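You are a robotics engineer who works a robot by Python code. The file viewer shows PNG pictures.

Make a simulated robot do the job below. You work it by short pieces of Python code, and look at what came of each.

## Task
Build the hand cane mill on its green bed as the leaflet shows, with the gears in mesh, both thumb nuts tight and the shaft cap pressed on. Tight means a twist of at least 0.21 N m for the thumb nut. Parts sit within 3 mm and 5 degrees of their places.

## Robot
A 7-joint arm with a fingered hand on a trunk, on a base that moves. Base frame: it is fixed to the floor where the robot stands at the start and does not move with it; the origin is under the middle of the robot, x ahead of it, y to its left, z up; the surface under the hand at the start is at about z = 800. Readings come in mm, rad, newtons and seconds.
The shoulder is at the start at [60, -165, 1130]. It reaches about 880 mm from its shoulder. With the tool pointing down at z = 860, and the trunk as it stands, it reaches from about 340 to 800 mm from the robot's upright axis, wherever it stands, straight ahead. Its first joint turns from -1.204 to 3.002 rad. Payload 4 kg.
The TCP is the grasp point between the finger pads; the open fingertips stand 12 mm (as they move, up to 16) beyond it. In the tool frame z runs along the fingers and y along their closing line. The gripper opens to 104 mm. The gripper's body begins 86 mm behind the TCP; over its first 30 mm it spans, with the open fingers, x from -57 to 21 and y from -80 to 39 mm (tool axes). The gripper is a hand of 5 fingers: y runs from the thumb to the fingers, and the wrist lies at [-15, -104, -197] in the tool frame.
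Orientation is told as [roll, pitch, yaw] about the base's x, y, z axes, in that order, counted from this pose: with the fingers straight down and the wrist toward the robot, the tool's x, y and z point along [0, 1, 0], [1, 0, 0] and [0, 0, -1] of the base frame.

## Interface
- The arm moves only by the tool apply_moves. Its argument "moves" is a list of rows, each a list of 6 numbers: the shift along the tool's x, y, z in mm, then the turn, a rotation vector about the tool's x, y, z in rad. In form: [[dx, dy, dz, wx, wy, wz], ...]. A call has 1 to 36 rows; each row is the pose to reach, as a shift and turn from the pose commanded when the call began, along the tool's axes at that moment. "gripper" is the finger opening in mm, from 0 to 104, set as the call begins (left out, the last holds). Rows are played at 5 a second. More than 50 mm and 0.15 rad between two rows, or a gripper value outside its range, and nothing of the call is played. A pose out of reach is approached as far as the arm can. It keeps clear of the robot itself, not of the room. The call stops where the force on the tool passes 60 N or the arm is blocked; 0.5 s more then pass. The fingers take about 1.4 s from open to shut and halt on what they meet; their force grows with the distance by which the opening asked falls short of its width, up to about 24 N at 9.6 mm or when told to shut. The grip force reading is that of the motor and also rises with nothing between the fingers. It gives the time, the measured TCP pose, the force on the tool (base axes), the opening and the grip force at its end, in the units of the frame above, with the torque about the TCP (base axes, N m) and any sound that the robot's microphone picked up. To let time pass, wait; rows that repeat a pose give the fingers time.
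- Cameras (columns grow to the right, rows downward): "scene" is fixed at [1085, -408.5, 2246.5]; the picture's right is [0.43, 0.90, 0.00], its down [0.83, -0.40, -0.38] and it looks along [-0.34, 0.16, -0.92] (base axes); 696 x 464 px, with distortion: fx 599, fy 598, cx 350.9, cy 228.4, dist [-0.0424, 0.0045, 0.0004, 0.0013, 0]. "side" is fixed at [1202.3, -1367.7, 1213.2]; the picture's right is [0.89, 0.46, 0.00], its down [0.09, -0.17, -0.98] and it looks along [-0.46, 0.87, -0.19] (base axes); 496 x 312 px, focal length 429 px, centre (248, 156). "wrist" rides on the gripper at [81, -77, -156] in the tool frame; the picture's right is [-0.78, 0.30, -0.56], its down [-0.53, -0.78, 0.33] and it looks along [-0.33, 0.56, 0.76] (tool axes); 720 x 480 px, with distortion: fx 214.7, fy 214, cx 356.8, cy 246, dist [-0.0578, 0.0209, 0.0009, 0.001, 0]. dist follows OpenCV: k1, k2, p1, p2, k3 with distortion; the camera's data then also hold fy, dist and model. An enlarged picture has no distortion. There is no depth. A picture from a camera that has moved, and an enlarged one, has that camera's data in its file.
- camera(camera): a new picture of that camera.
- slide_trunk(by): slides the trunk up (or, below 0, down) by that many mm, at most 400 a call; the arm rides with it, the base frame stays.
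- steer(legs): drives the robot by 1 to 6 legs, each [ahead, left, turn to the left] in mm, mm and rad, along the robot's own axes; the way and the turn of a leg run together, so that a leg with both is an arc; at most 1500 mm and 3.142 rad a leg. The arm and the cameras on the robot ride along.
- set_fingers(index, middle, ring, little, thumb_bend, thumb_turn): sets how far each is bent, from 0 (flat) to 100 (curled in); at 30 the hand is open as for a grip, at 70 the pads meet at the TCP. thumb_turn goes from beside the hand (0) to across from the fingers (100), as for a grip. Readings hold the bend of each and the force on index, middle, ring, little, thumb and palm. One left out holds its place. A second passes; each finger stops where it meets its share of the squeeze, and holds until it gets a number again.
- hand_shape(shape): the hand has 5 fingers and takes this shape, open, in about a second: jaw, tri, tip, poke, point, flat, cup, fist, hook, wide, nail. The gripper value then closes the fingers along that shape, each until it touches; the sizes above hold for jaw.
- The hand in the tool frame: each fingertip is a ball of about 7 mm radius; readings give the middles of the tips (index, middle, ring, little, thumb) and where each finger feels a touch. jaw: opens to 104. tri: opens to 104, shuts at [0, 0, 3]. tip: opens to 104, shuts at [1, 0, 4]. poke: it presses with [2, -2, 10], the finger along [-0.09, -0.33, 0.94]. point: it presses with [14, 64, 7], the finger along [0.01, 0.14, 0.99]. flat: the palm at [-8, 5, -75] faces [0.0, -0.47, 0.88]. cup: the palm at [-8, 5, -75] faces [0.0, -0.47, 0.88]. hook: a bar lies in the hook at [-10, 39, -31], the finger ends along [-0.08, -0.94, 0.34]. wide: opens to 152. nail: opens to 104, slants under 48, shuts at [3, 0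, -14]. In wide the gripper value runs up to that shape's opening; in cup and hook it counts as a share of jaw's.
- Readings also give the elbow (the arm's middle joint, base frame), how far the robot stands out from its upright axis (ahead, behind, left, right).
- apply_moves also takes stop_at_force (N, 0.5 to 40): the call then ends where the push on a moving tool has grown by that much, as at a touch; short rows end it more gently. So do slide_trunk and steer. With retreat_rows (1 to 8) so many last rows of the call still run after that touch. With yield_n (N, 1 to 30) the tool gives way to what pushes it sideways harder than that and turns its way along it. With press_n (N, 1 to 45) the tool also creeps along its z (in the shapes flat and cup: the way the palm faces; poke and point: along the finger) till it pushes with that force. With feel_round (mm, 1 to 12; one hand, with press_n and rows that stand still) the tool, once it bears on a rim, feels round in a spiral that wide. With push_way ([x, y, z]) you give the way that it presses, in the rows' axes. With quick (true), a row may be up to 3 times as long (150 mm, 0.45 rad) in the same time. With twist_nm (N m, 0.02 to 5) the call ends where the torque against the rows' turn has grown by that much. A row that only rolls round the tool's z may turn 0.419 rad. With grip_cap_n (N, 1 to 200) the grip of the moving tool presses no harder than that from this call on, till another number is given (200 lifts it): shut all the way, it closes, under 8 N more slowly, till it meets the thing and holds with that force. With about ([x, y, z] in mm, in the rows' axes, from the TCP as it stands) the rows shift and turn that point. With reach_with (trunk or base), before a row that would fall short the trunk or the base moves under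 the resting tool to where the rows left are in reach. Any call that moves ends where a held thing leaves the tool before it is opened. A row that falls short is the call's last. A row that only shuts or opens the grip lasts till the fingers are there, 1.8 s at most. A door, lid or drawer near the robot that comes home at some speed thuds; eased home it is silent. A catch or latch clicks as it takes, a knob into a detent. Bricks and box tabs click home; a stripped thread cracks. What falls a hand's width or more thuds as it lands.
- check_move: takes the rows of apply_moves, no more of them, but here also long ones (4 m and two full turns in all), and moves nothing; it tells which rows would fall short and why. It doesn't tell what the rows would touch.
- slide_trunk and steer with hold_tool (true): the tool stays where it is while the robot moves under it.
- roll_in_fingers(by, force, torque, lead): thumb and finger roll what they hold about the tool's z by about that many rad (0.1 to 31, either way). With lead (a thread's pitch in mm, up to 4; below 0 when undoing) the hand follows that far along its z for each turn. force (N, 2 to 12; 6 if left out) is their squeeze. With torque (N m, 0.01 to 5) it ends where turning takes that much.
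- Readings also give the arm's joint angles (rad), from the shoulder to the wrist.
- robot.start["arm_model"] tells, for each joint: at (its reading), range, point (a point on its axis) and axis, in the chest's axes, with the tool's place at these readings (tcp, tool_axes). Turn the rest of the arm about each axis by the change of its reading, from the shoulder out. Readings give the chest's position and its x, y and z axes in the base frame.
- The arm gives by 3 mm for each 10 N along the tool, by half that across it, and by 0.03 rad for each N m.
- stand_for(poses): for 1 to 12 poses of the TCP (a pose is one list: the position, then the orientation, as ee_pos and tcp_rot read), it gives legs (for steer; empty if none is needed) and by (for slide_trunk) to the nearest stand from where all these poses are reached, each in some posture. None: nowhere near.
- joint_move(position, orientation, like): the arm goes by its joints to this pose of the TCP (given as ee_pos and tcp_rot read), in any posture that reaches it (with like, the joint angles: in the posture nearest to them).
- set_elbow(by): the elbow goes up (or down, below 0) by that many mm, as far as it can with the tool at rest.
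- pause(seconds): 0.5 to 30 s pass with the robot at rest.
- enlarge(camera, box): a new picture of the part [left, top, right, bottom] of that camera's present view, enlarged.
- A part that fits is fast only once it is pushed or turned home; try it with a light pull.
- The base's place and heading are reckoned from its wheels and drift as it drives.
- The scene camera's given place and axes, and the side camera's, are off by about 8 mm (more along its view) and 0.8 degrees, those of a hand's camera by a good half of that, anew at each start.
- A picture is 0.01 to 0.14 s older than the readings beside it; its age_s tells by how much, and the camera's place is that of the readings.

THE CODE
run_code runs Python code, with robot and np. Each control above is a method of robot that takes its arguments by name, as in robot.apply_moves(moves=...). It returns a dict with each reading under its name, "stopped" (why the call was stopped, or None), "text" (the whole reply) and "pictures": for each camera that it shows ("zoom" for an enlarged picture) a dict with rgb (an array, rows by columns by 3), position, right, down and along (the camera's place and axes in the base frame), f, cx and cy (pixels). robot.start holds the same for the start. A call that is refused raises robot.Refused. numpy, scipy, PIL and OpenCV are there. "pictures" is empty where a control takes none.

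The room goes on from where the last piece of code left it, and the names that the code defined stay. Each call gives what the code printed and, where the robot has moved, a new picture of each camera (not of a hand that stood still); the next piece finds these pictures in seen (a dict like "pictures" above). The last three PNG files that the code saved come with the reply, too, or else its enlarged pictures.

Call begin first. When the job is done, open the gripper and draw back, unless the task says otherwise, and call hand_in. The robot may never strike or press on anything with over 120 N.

Request:
begin()

```text
The code runs in /workdir/runs/start0.
t: 0.0
ee_pos: [423.6, -302.5, 1122.1]
tcp_rot: [0.002, 0.002, 0.0]
force: [0.7, 0.1, -1.2]
ft_torque: [-0.01, -0.02, 0.03]
width: 103.8
gripper_force: 0.0
shape: jaw
bend: [30.0, 30.0, 30.0, 30.0, 30.0, 97.0]
finger forces: [0.0, 0.0, 0.0, 0.0, 0.1, 0.0]
fingertips: [[6.5, 57.3, 2.8], [-10.5, 59.2, 3.9], [-28.5, 59.2, -0.4], [-43.0, 57.1, -19.6], [0.3, -59.2, 2.3]]
joint angles: [0.115, 1.841, 0.387, 2.133, -1.454, 1.316, -2.477]
elbow: [67.6, -488.8, 1229.7]
trunk travel left (down, up): [-625.0, 285.0]
robot x, y, heading: [2.9, 1.7, -0.0]
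stands out: [501.0, 240.0, 240.0, 571.0]
chest position: [0.1, -4.2, 1129.7]
chest axes: [[1.0, 0.0, -0.0011], [0.0, 1.0, 0.0036], [0.0011, -0.0036, 1.0]]
at 0 s; pictures: scene, wrist, side
```

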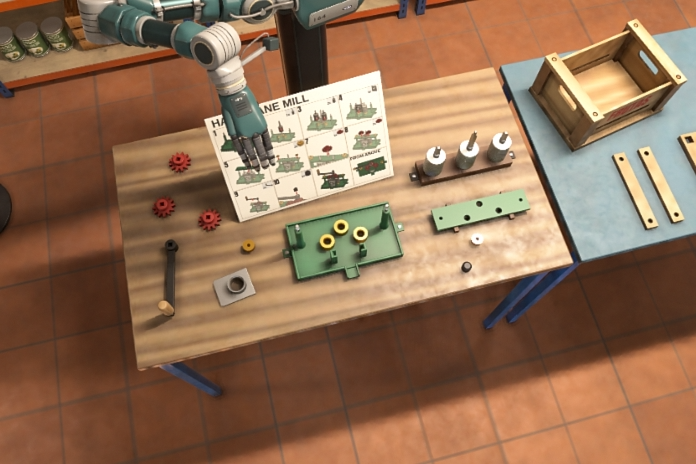

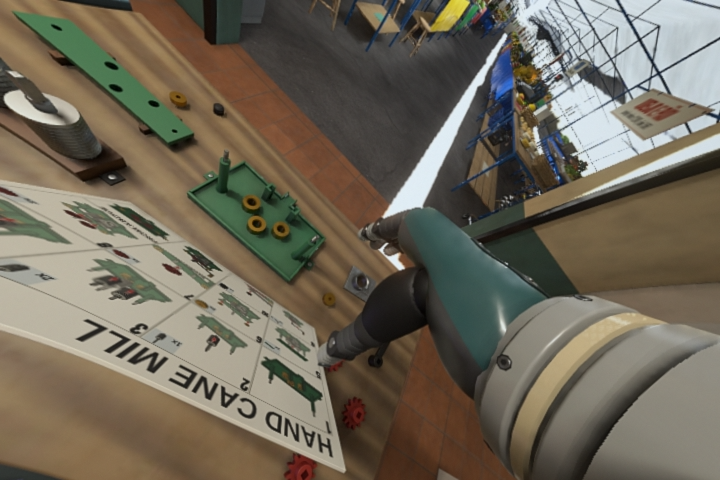

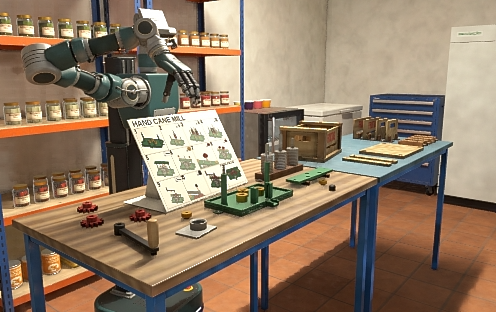

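```python
from PIL import Image
import time
print({k:v for k,v in robot.start.items() if k not in ('pictures','text')})
r=robot.enlarge(camera='side',box=[120,105,260,215])
print(r['text'])
print({k:(v if k!='rgb' else v.shape) for k,v in r['pictures']['zoom'].items()})
r=robot.enlarge(camera='scene',box=[200,65,400,225])
print({k:(v if k!='rgb' else v.shape) for k,v in r['pictures']['zoom'].items()})
r=robot.enlarge(camera='wrist',box=[0,170,360,480])
```

```text
{'stopped': None, 't': 0.0, 'ee_pos': [423.6, -302.5, 1122.1], 'tcp_rot': [0.002, 0.002, 0.0], 'force': [0.7, 0.1, -1.2], 'ft_torque': [-0.01, -0.02, 0.03], 'width': 103.8, 'gripper_force': 0.0, 'shape': 'jaw', 'bend': [30.0, 30.0, 30.0, 30.0, 30.0, 97.0], 'finger forces': [0.0, 0.0, 0.0, 0.0, 0.1, 0.0], 'fingertips': [[6.5, 57.3, 2.8], [-10.5, 59.2, 3.9], [-28.5, 59.2, -0.4], [-43.0, 57.1, -19.6], [0.3, -59.2, 2.3]], 'joint angles': [0.115, 1.841, 0.387, 2.133, -1.454, 1.316, -2.477], 'elbow': [67.6, -488.8, 1229.7], 'trunk travel left (down, up)': [-625.0, 285.0], 'robot x, y, heading': [2.9, 1.7, -0.0], 'stands out': [501.0, 240.0, 240.0, 571.0], 'chest position': [0.1, -4.2, 1129.7], 'chest axes': [[1.0, 0.0, -0.0011], [0.0, 1.0, 0.0036], [0.0011, -0.0036, 1.0]], 'arm_model': {'at': [0.11449, 1.84167, 0.38834, 2.13262, -1.45438, 1.31545, -2.47627], 'range': [[-1.15192, 2.96706], [-0.40143, 2.56563], [-2.56563, 2.56563], [0.03491, 2.51327], [-2.86234, 2.86234], [-2.00713, 2.00713], [-3.00197, 3.00197]], 'point': [[58.7, -90.9, 0.3], [58.7, -160.9, 0.6], [55.6, -259.1, 28.0], [65.8, -486.1, 101.5], [152.3, -439.9, 137.0], [317.4, -309.3, 192.1], [350.6, -309.5, 148.2]], 'axis': [[0.0, -1.0, 0.0036], [-0.9933, -0.0004, -0.1154], [-0.0309, -0.9626, 0.2692], [-0.479, 0.2506, 0.8413], [0.7588, 0.6, 0.2534], [-0.4939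, 0.7837, -0.3767], [0.6025, -0.0039, -0.7981]], 'slides': [False, False, False, False, False, False, False], 'tcp': [422.0, -295.4, -5.2], 'tool_axes': [[-0.0015, 1.0, -0.0061], [1.0, 0.0015, 0.0009], [0.0009, -0.006, -1.0]]}}
2.84 times; it has an f, cx and cy of its own
{'position': array([ 1202.3, -1367.7,  1213.2]), 'right': array([0.8859, 0.4638, 0.    ]), 'down': array([ 0.0869, -0.166 , -0.9823]), 'along': array([-0.4556,  0.8702, -0.1874]), 'f': 1215.7, 'cx': 412.5, 'cy': 144.7, 'age_s': 0.022, 'rgb': (312, 496, 3)}
{'position': array([1085. , -408.5, 2246.5]), 'right': array([0.4298, 0.9029, 0.    ]), 'down': array([ 0.8346, -0.3973, -0.3815]), 'along': array([-0.3444,  0.164 , -0.9244]), 'f': 1706.1, 'cx': 494.3, 'cy': 469.5, 'age_s': 0.032, 'rgb': (460, 696, 3)}
at 0 s; pictures: 002_zoom.png, 003_zoom.png, 004_zoom.png
```

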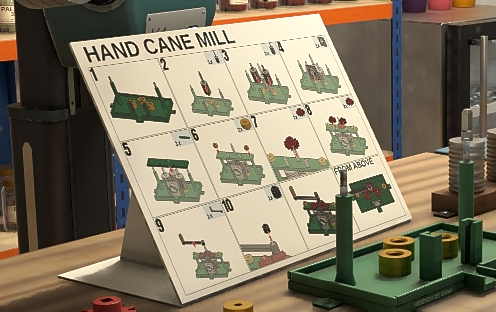

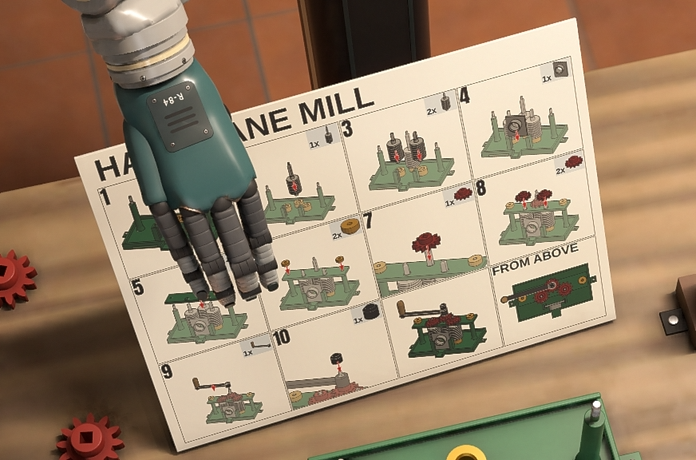

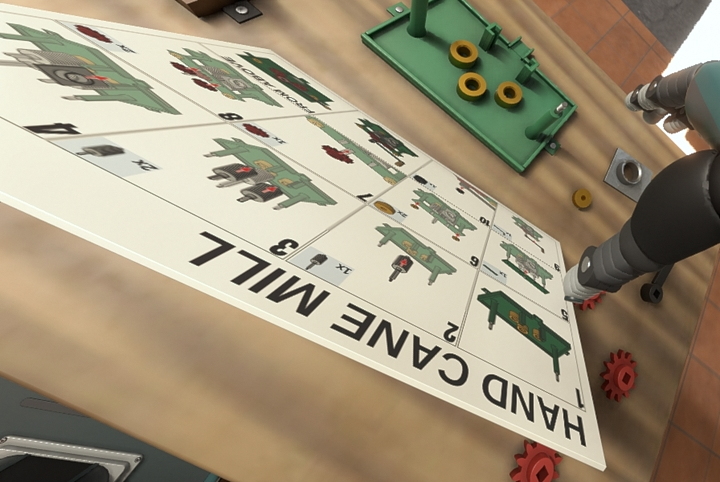

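```python
def zoom(cam,box,name=None,scale=1):
    r=robot.enlarge(camera=cam,box=[int(b) for b in box])
    p=r['pictures']['zoom']
    if name:
        im=Image.fromarray(p['rgb'])
        if scale!=1: im=im.resize((int(im.width*scale),int(im.height*scale)),Image.LANCZOS)
        im.save(name)
    return p
zoom('scene',[290,82,390,148],'a.png',2)
zoom('scene',[300,125,400,191],'b.png',2)
zoom('scene',[220,155,320,221],'c.png',2)
```

```text
at 0 s; pictures: a.png, b.png, c.png
```

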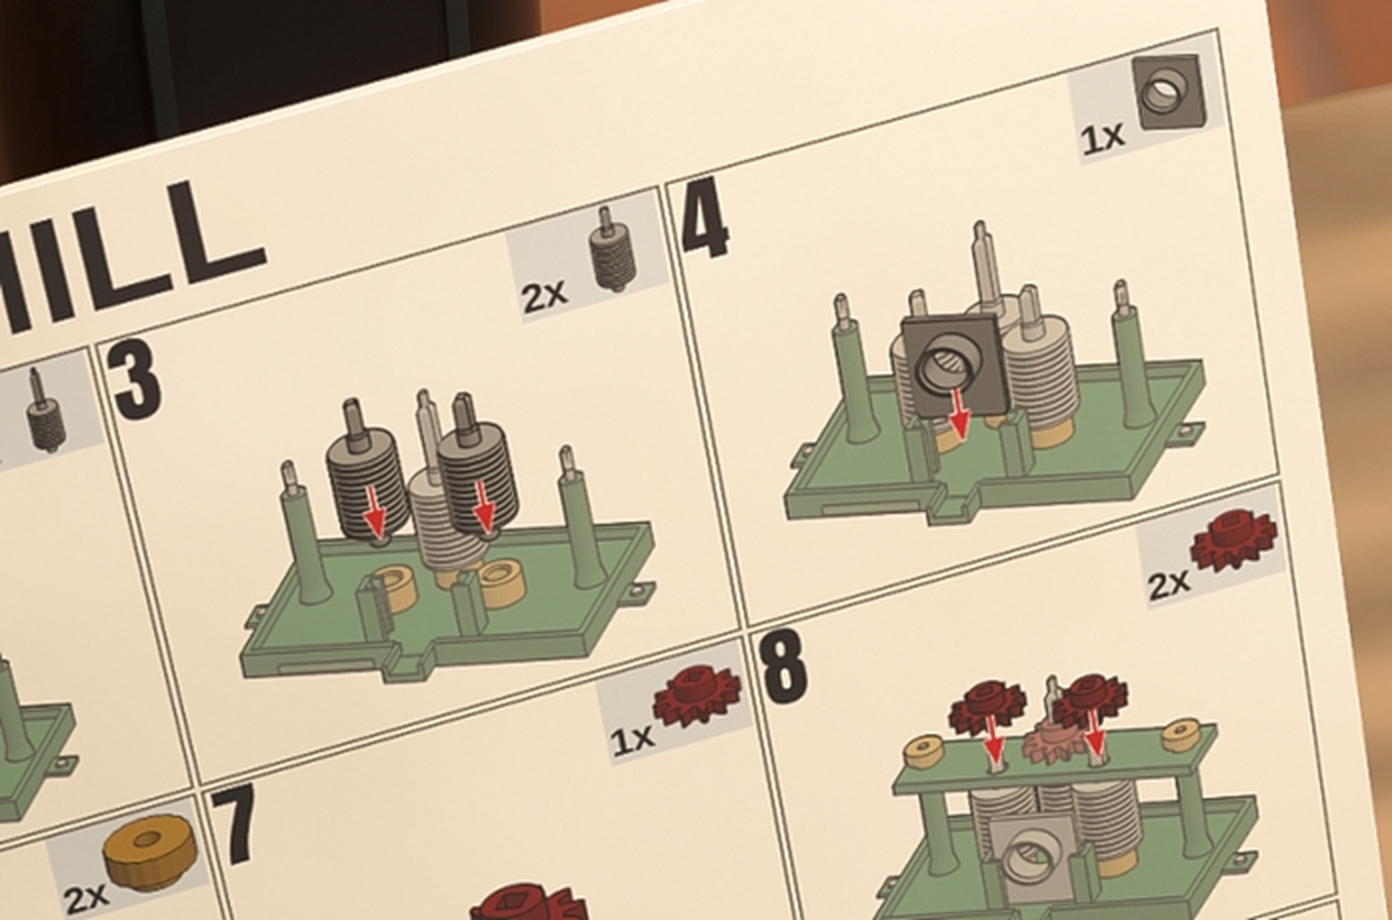

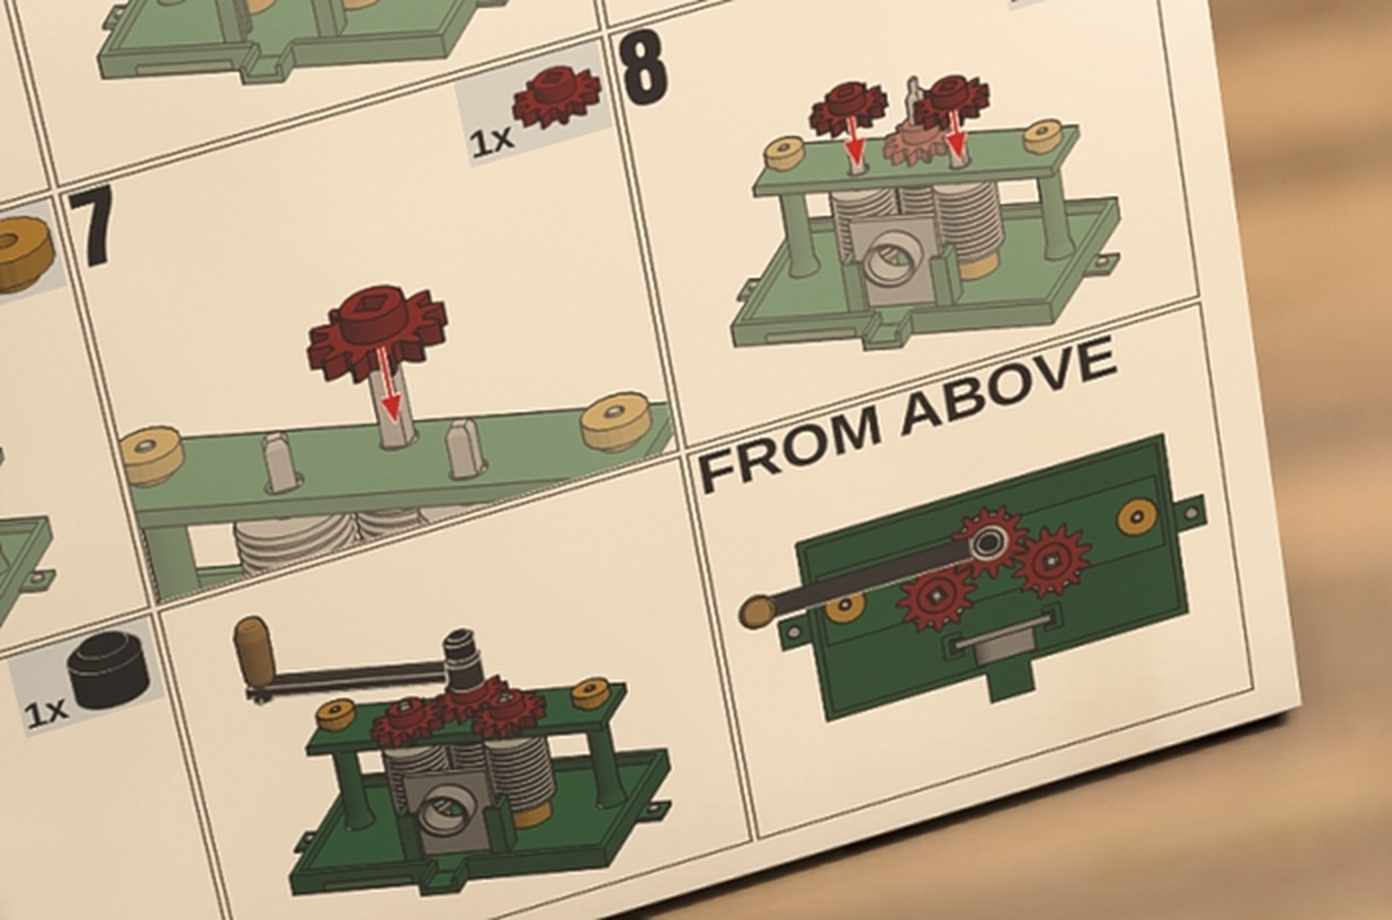

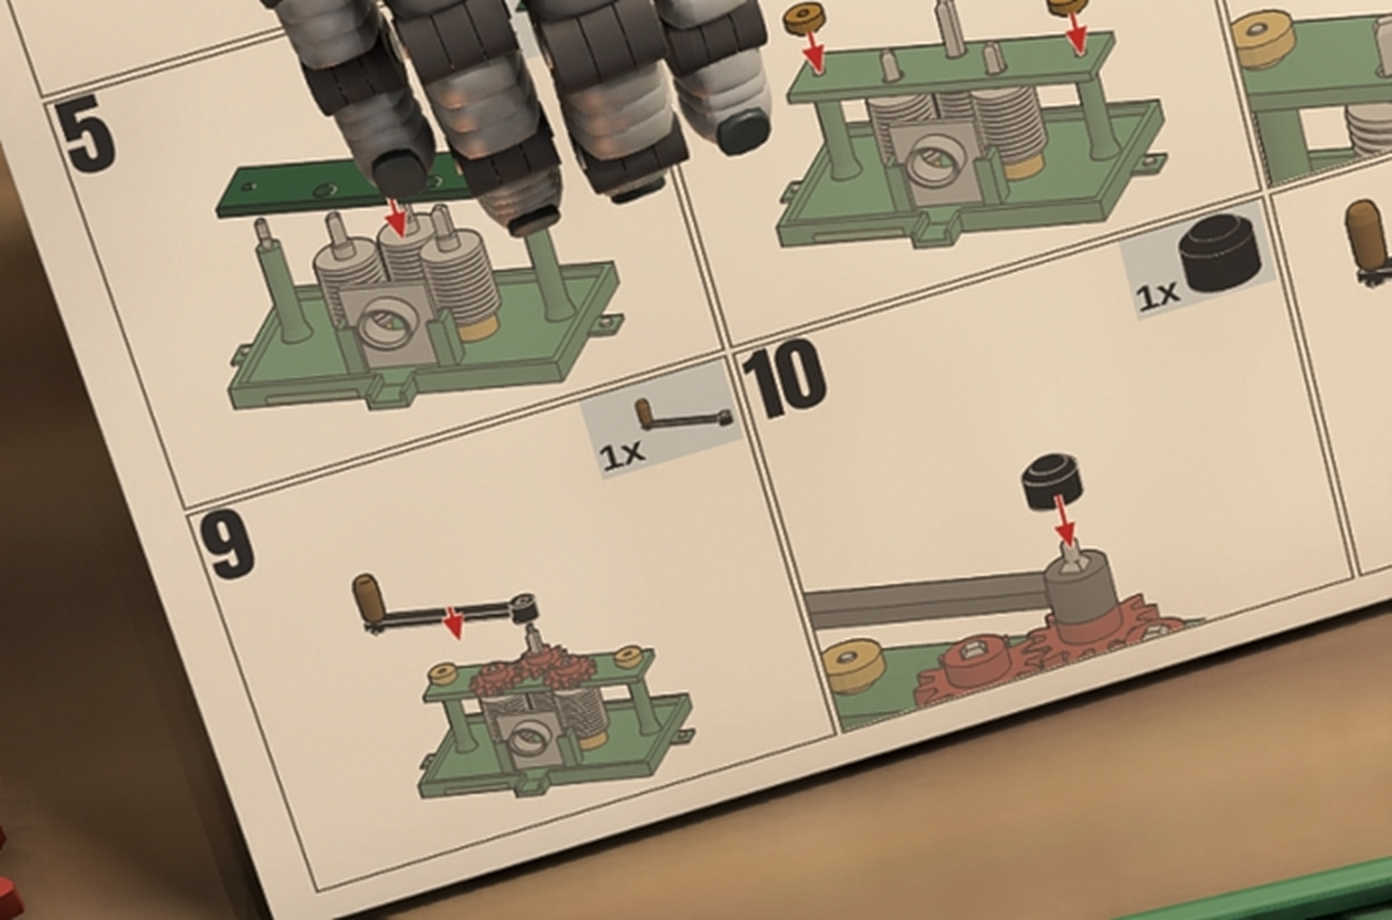

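```python
zoom('scene',[275,190,415,283],'a.png',2)
zoom('scene',[400,120,545,217],'b.png',2)
zoom('scene',[410,180,550,280],'c.png',2)
```

```text
at 0 s; pictures: a.png, b.png, c.png
```

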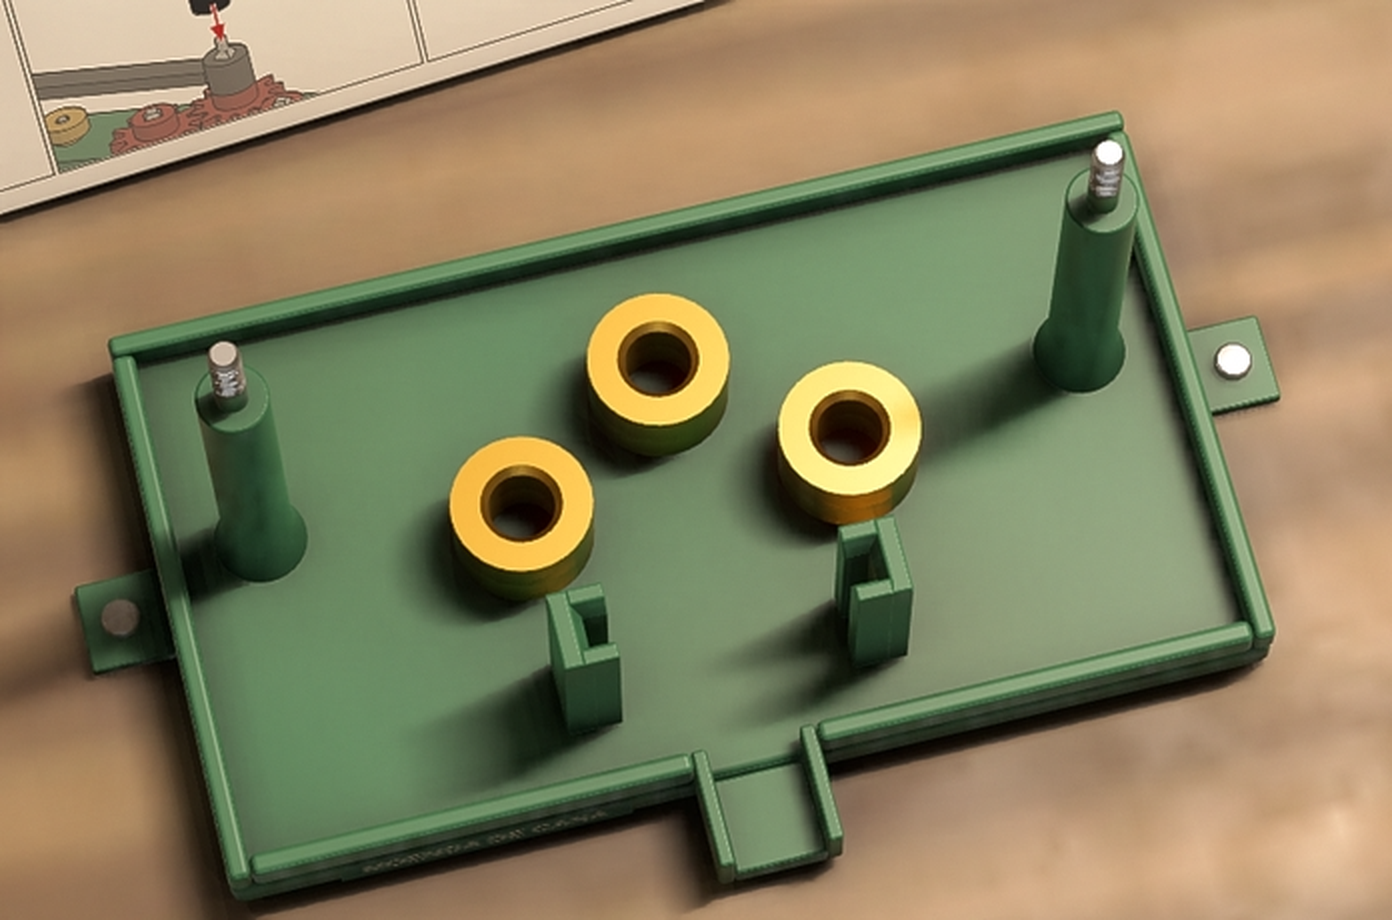

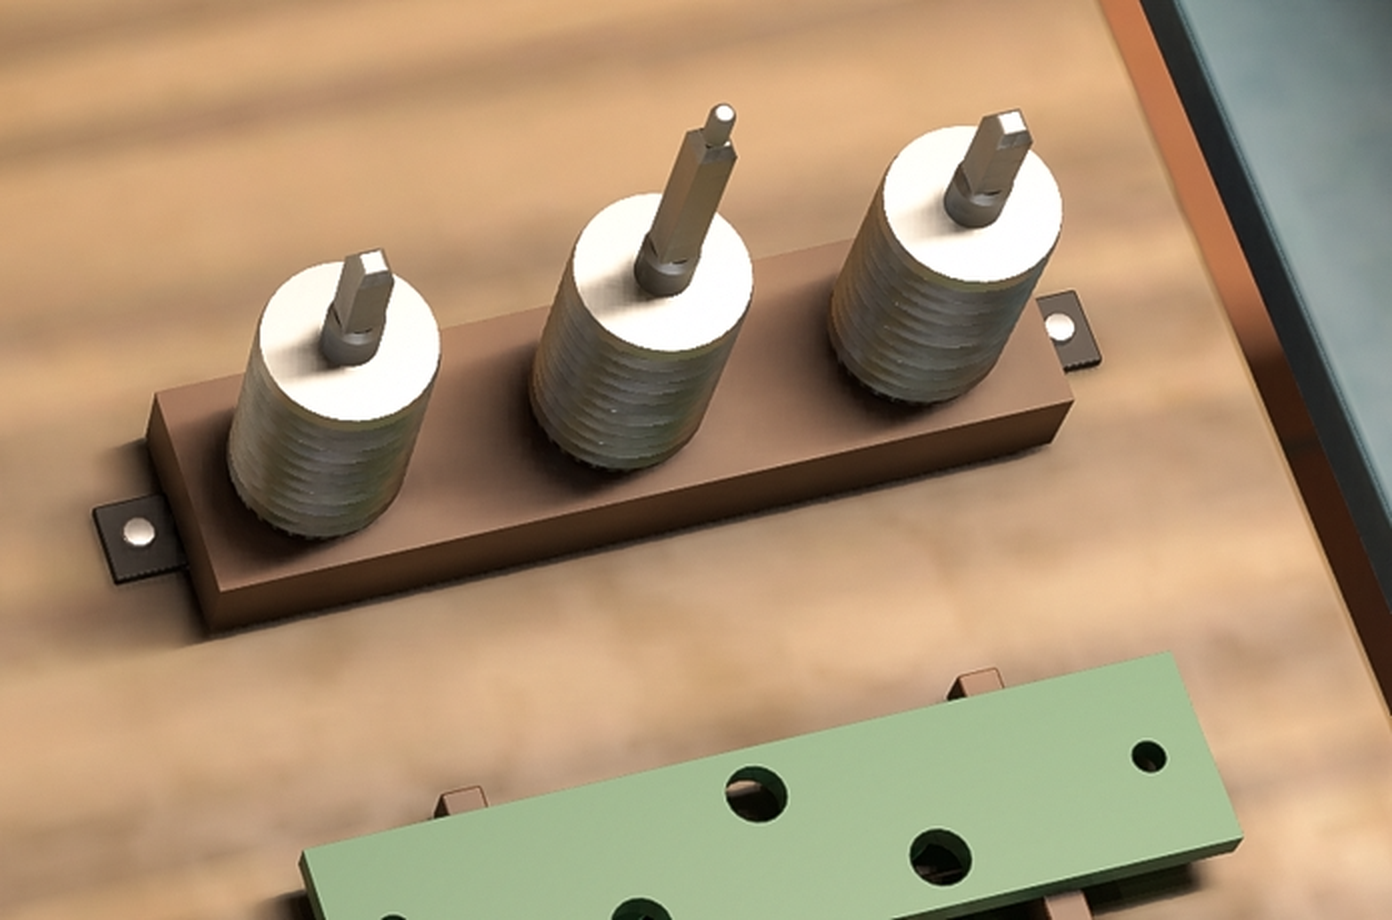

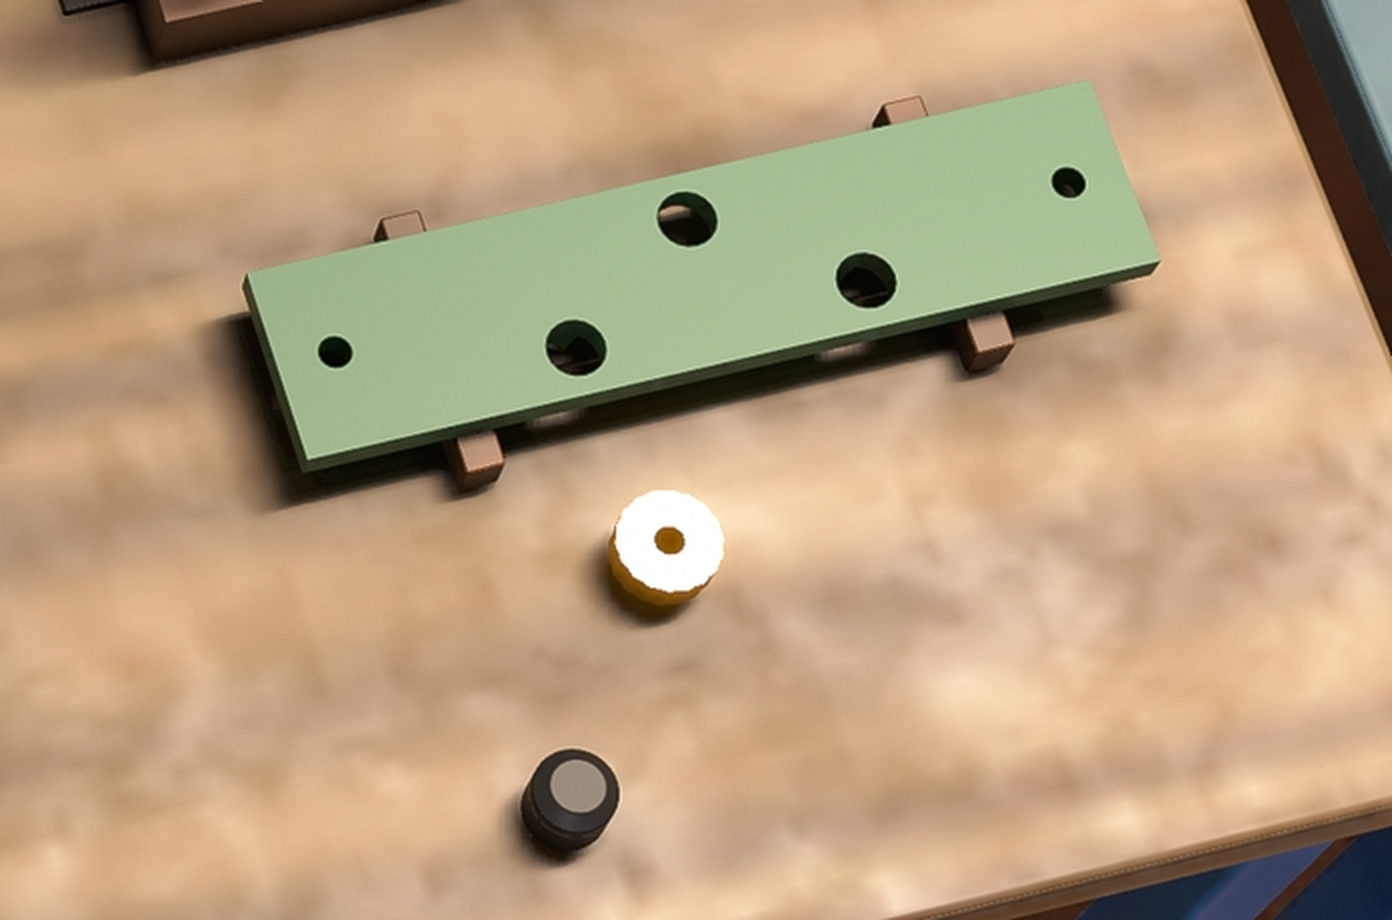

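```python
zoom('scene',[130,145,260,235],'a.png',2)
zoom('scene',[140,230,280,325],'b.png',2)
zoom('side',[165,130,345,245],'c.png',3)
```

```text
at 0 s; pictures: a.png, b.png, c.png
```

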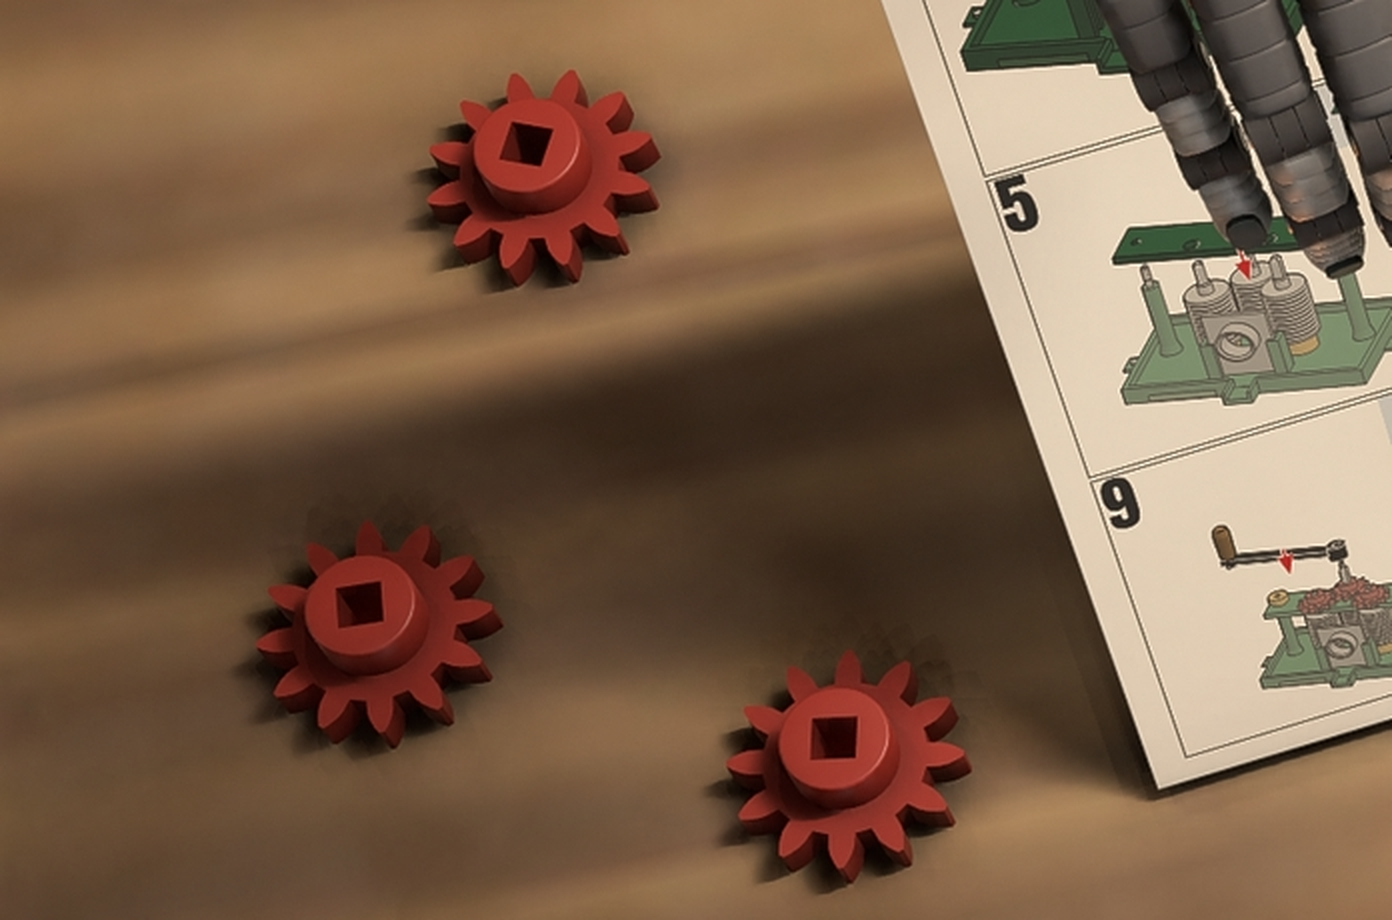

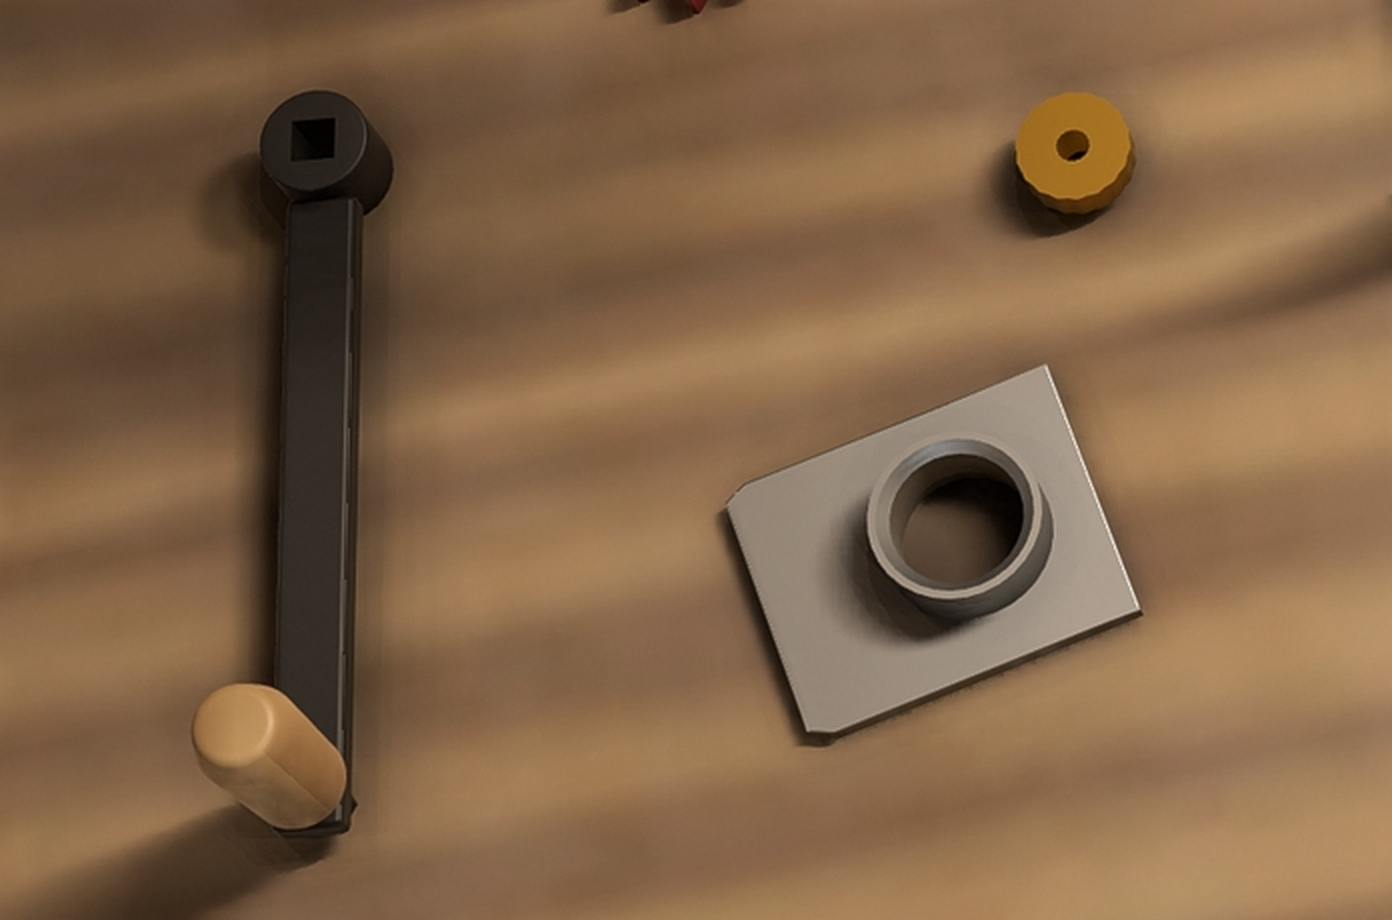

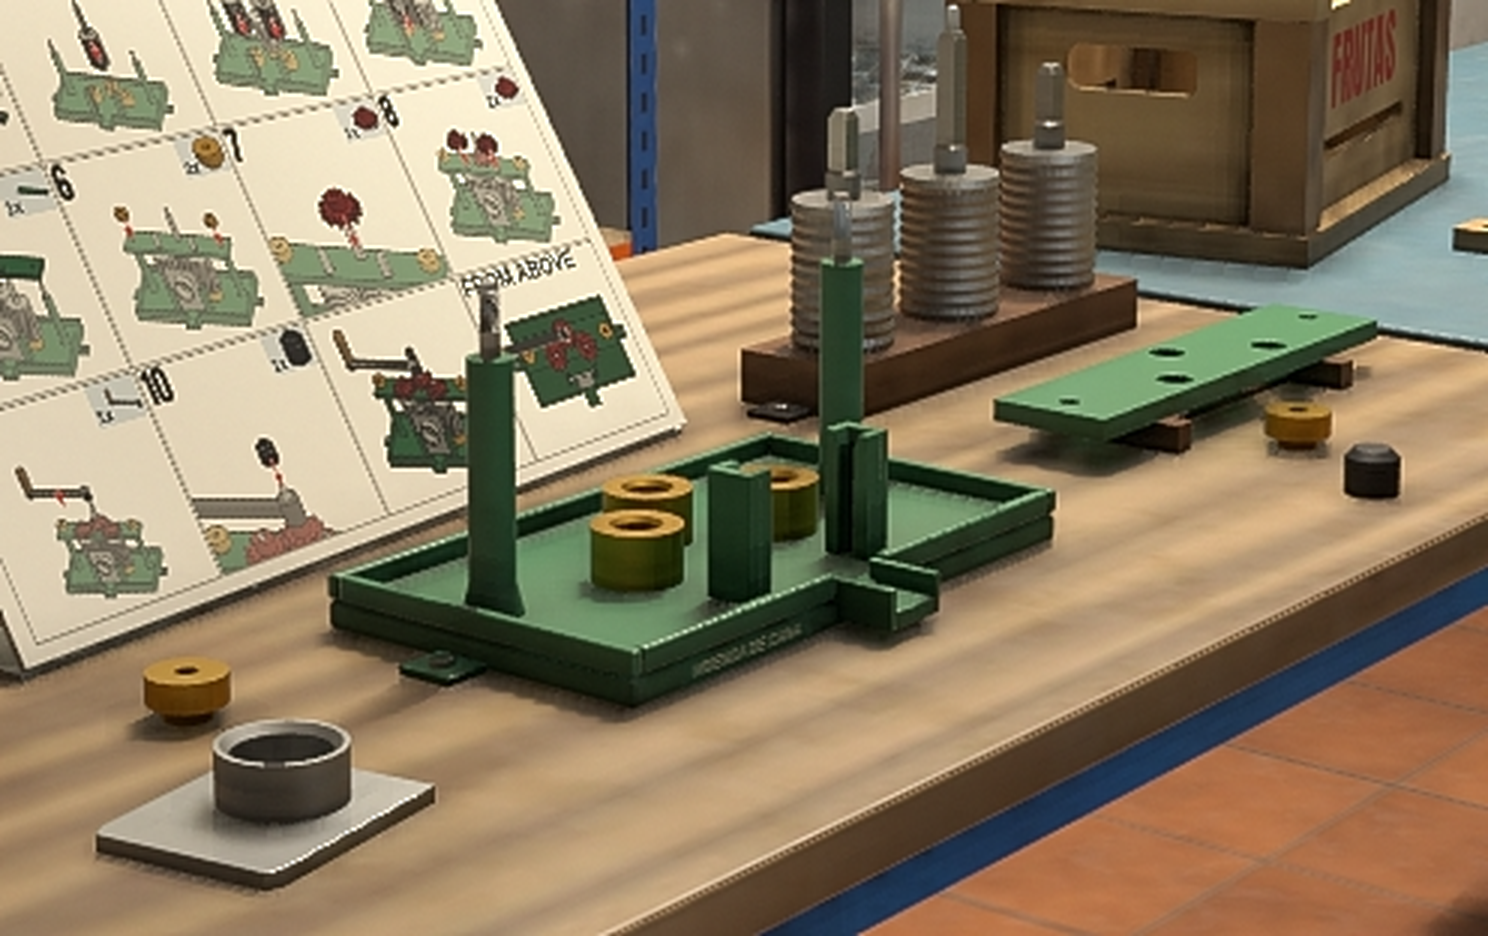

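```python
import cv2, pickle
from scipy.spatial.transform import Rotation as Rot
np.set_printoptions(precision=2,suppress=True,linewidth=160)
S=robot.start['pictures']
for k in S: print(k,{a:(b if a!='rgb' else b.shape) for a,b in S[k].items()})
def camR(p):
    R=np.array([p['right'],p['down'],p['along']],float)
    u,s,vt=np.linalg.svd(R); return u@vt
def nrm(p,uv):
    uv=np.array(uv,float)
    f=p['f']; fy=p.get('fy',f)
    if p.get('dist') is not None:
        K=np.array([[f,0,p['cx']],[0,fy,p['cy']],[0,0,1]],float)
        q=cv2.undistortPointsIter(uv.reshape(1,1,2),K,np.array(p['dist'],float),None,None,(3,100,1e-9)).ravel()
        return np.array([q[0],q[1],1])
    return np.array([(uv[0]-p['cx'])/f,(uv[1]-p['cy'])/fy,1])
def ray(p,uv):
    d=camR(p).T@nrm(p,uv); return np.array(p['position'],float),d/np.linalg.norm(d)
def onz(p,uv,z):
    o,d=ray(p,uv); return o+d*(z-o[2])/d[2]
def proj(p,X):
    X=np.atleast_2d(np.array(X,float)); c=(X-np.array(p['position']))@camR(p).T
    f=p['f']; fy=p.get('fy',f)
    if p.get('dist') is not None:
        K=np.array([[f,0,p['cx']],[0,fy,p['cy']],[0,0,1]],float)
        return cv2.projectPoints(c,np.zeros(3),np.zeros(3),K,np.array(p['dist'],float))[0].reshape(-1,2)
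    return np.stack([c[:,0]/c[:,2]*f+p['cx'],c[:,1]/c[:,2]*fy+p['cy']],1)
def tri(obs):
    A=np.zeros((3,3));b=np.zeros(3)
    rs=[ray(p,uv) for p,uv in obs]
    for o,d in rs:
        M=np.eye(3)-np.outer(d,d);A+=M;b+=M@o
    X=np.linalg.solve(A,b)
    return X,[float(np.linalg.norm(np.cross(X-o,d))) for o,d in rs]
sc=S['scene'];sd=S['side'];wr=S['wrist']
for n,uv in dict(tabl_nr=(113,146),tabl_fr=(138,369),tabl_fl=(571,264),tabl_nl=(494,68),leafBL=(240,222),leafBR=(395,176),bedc=(345,240),g1=(180,163),g2=(164,208),g3=(210,220),nut1=(248,248),nut2=(477,241),cap=(466,268),feed=(235,287),crank=(171,247),plate=(480,213),rack=(465,170)).items():
    print(n,onz(sc,uv,800))
print('leaf TL',tri([(sc,(205,119)),(sd,(127,120))]))
print('leaf TR',tri([(sc,(380,71)),(sd,(215,110))]))
print('leaf BL',tri([(sc,(240,222)),(sd,(167,212))]))
print('leaf BR',tri([(sc,(395,176)),(sd,(248,182))]))
```

```text
scene {'position': array([1085. , -408.5, 2246.5]), 'right': array([0.43, 0.9 , 0.  ]), 'down': array([ 0.83, -0.4 , -0.38]), 'along': array([-0.34,  0.16, -0.92]), 'f': 599.0, 'cx': 350.9, 'cy': 228.4, 'fy': 598.0, 'dist': array([-0.04,  0.  ,  0.  ,  0.  ,  0.  ]), 'model': 'radial', 'age_s': 0.032, 'rgb': (464, 696, 3)}
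wrist {'position': array([ 348.2, -221. , 1278.8]), 'right': array([ 0.3 , -0.77,  0.56]), 'down': array([-0.78, -0.54, -0.33]), 'along': array([ 0.55, -0.33, -0.76]), 'f': 214.7, 'cx': 356.8, 'cy': 246.0, 'fy': 214.0, 'dist': array([-0.06,  0.02,  0.  ,  0.  ,  0.  ]), 'model': 'radial', 'age_s': 0.03, 'rgb': (480, 720, 3)}
side {'position': array([ 1202.3, -1367.7,  1213.2]), 'right': array([0.89, 0.46, 0.  ]), 'down': array([ 0.09, -0.17, -0.98]), 'along': array([-0.46,  0.87, -0.19]), 'f': 428.6, 'cx': 248.0, 'cy': 156.0, 'age_s': 0.022, 'rgb': (312, 496, 3)}
tabl_nr [  34.49 -645.4   800.  ]
tabl_fr [ 656.29 -770.63  800.  ]
tabl_fl [877.41 314.56 800.  ]
tabl_nl [263.85 450.34 800.  ]
leafBL [ 404.18 -407.37  800.  ]
leafBR [458.37  22.25 800.  ]
bedc [ 568.86 -179.7   800.  ]
g1 [ 167.94 -492.59  800.  ]
g2 [ 278.76 -576.19  800.  ]
g3 [ 364.66 -476.96  800.  ]
nut1 [ 481.29 -415.39  800.  ]
nut2 [718.48 128.1  800.  ]
cap [770.55  65.68 800.  ]
feed [ 564.87 -484.02  800.  ]
crank [ 392.68 -595.37  800.  ]
plate [652.84 175.26 800.  ]
rack [523.87 203.09 800.  ]
leaf TL (array([ 265.03, -383.9 , 1078.12]), [4.926082071412556, 4.926082071412318])
leaf TR (array([ 319.13,   36.22, 1079.6 ]), [4.5436301628699045, 4.5436301628699365])
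leaf BL (array([ 418.37, -403.71,  814.51]), [7.604788675179734, 7.604788675179664])
leaf BR (array([470.5 ,  19.15, 815.83]), [5.274997473432649, 5.274997473432617])
at 0 s; pictures: none, as the robot has not moved
```

```python
R0=np.array([[0,1,0],[1,0,0],[0,0,-1]],float)
def rpy2R(r): return Rot.from_euler('xyz',r).as_matrix()@R0
def R2rpy(R): return Rot.from_matrix(R@R0.T).as_euler('xyz')
def Ryaw(y): return rpy2R([0,0,y])
def Rz(a): return Rot.from_rotvec([0,0,a]).as_matrix()
last=dict(robot.start)
def upd(r):
    global last
    if 'ee_pos' in r: last=r
    return r
def P(): return np.array(last['ee_pos'],float)
def RR(): return rpy2R(last['tcp_rot'])
def brief(r=None,extra=()):
    r=r or last
    print('t',r['t'],'pos',r['ee_pos'],'rot',r['tcp_rot'],'F',r['force'],'T',r['ft_torque'],'w',r['width'],'gf',r['gripper_force'],'stop',r['stopped'],*[f'{k} {r.get(k)}' for k in extra])
def mkrows(pos,R,step=30,astep=0.1,ease=True):
    p0,Rc=P(),RR()
    d=Rc.T@(np.array(pos,float)-p0); w=Rot.from_matrix(Rc.T@R).as_rotvec()
    n=max(1,int(np.ceil(max(np.linalg.norm(d)/step,np.linalg.norm(w)/astep))))
    if ease and n>1:
        v=np.array([0.3,0.7]+[1]*(n-1)+[0.7,0.3]); s=np.cumsum(v)/v.sum()
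    else: s=np.arange(1,n+1)/n
    return [list(np.r_[d*k,w*k]) for k in s]
def goto(pos,R=None,step=30,astep=0.1,v=True,**kw):
    if R is None: R=RR()
    for it in range(10):
        rows=mkrows(pos,R,step,astep)
        more=len(rows)>36
        r=upd(robot.apply_moves(moves=[[float(x) for x in q] for q in rows[:36]],**kw))
        if r['stopped'] or not more: break
    if v or r['stopped']: brief(r)
    return r
def chk(pos,R):
    rows=mkrows(pos,R,60,0.2,False)
    r=robot.check_move(moves=[[float(x) for x in q] for q in rows[:36]]); return r['text']
r=upd(robot.slide_trunk(by=240)); print(r['text'])
print(chk([600,-250,1100],Ryaw(0)))
```

```text
t: 3.5
ee_pos: [424.4, -304.3, 1360.5]
tcp_rot: [0.002, 0.002, 0.0]
force: [-0.2, -0.3, 0.0]
ft_torque: [-0.01, 0.03, -0.01]
width: 103.8
gripper_force: 0.0
shape: jaw
bend: [30.0, 30.0, 30.0, 30.0, 30.0, 97.0]
finger forces: [0.0, 0.1, 0.0, 0.0, 0.0, 0.0]
fingertips: [[6.5, 57.3, 2.8], [-10.5, 59.2, 3.9], [-28.5, 59.2, -0.4], [-43.0, 57.1, -19.6], [0.3, -59.2, 2.3]]
joint angles: [0.115, 1.847, 0.387, 2.131, -1.449, 1.312, -2.475]
elbow: [64.9, -489.6, 1468.6]
trunk travel left (down, up): [-865.0, 45.0]
robot x, y, heading: [2.9, 1.7, -0.0]
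stands out: [501.0, 240.0, 240.0, 572.0]
chest position: [2.6, -5.5, 1368.8]
chest axes: [[1.0, 0.0, -0.0011], [0.0, 1.0, 0.0037], [0.0011, -0.0037, 1.0]]
every row is in reach
fingertips at the last pose, as now bent (base frame): [[657.0, -242.0, 1099.0], [659.0, -259.0, 1098.0], [659.0, -276.0, 1102.0], [657.0, -291.0, 1121.0], [540.0, -248.0, 1100.0]]
at 4 s; pictures: scene, wrist, side
```

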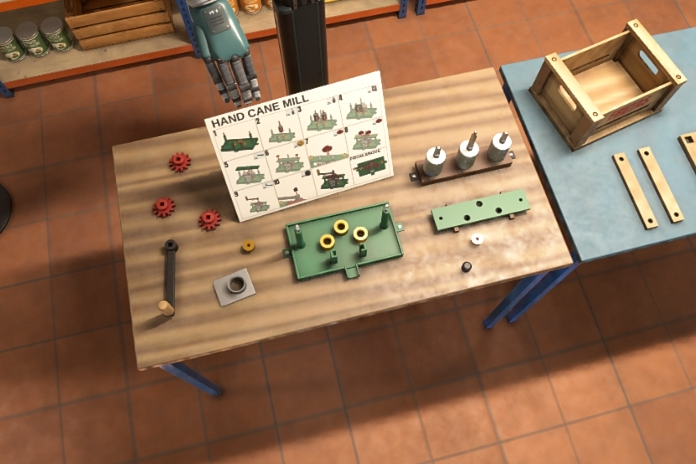

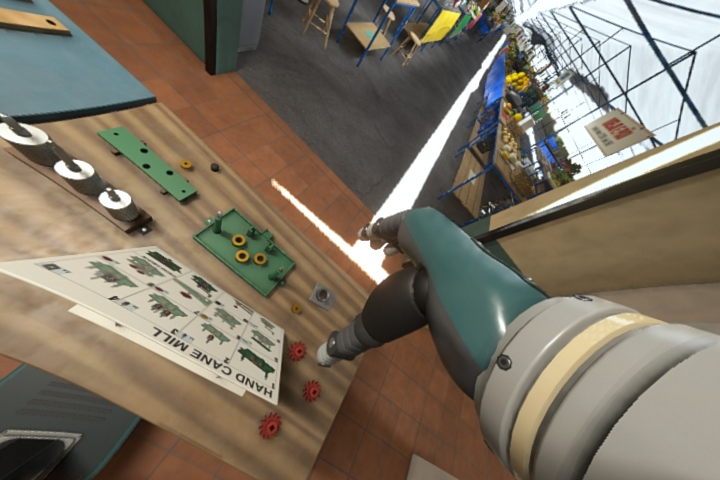

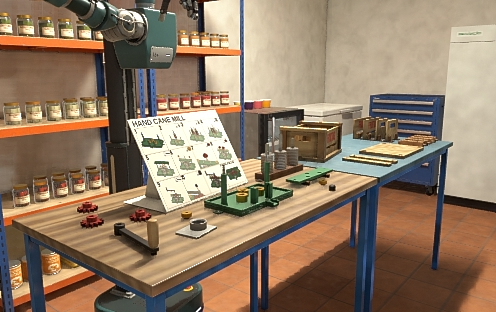

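```python
def keep(p):
    q={k:(np.array(v) if isinstance(v,(list,np.ndarray)) else v) for k,v in p.items()}
    return q
SZ={'scene':(696,464),'side':(496,312),'wrist':(720,480)}
def mosaic(cam,box,z=6):
    W,H=SZ[cam]; tw,th=int(W/z),int(H/z)
    x0,y0,x1,y1=box
    nx=max(1,int(np.ceil((x1-x0-tw)/(tw*0.85)))+1); ny=max(1,int(np.ceil((y1-y0-th)/(th*0.85)))+1)
    xs=np.linspace(x0,x1-tw,nx) if nx>1 else [(x0+x1-tw)/2]; ys=np.linspace(y0,y1-th,ny) if ny>1 else [(y0+y1-th)/2]
    T=[]
    for y in ys:
        for x in xs:
            x_=int(np.clip(x,0,W-tw)); y_=int(np.clip(y,0,H-th))
            T.append(keep(robot.enlarge(camera=cam,box=[x_,y_,x_+tw,y_+th])['pictures']['zoom']))
    if len(T)==1: T[0]['cam']=cam; return T[0]
    f=np.median([t['f'] for t in T])
    ext=np.array([[-t['cx']/t['f'],-t['cy']/t['f'],(t['rgb'].shape[1]-t['cx'])/t['f'],(t['rgb'].shape[0]-t['cy'])/t['f']] for t in T])
    cx=-ext[:,0].min()*f; cy=-ext[:,1].min()*f
    w=int(ext[:,2].max()*f+cx); h=int(ext[:,3].max()*f+cy)
    acc=np.zeros((h,w,3),np.float32); ws=np.zeros((h,w),np.float32)
    for t in T:
        s=f/t['f']; M=np.array([[s,0,cx-s*t['cx']+0.5*(s-1)],[0,s,cy-s*t['cy']+0.5*(s-1)]])
        hh,ww=t['rgb'].shape[:2]
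        wt=np.minimum.outer(np.minimum(np.arange(hh),hh-1-np.arange(hh)),np.minimum(np.arange(ww),ww-1-np.arange(ww))).astype(np.float32)
        wt=np.clip(wt-2,0,30)
        a=cv2.warpAffine(t['rgb'].astype(np.float32),M,(w,h),flags=cv2.INTER_CUBIC); b=cv2.warpAffine(wt,M,(w,h))
        acc+=a*b[...,None]; ws+=b
    out=dict(T[0]); out.update(f=f,cx=cx,cy=cy,rgb=np.clip(acc/np.maximum(ws,1e-6)[...,None],0,255).astype(np.uint8),cam=cam)
    return out
t0=time.time()
M_sc=mosaic('scene',[140,65,545,325]); print(time.time()-t0,M_sc['rgb'].shape,M_sc['f'])
M_sd=mosaic('side',[70,105,345,260]); print(time.time()-t0,M_sd['rgb'].shape,M_sd['f'])
Image.fromarray(M_sc['rgb']).save('sc_full.png'); Image.fromarray(M_sd['rgb']).save('sd_full.png')
Image.fromarray(M_sc['rgb'][200:950,380:1200]).resize((1230,1125),Image.LANCZOS).save('a.png')
```

```text
14.04748797416687 (1557, 2427, 3) 3550.7
21.075859785079956 (930, 1654, 3) 2571.6
at 4 s; pictures: sd_full.png, a.png
```

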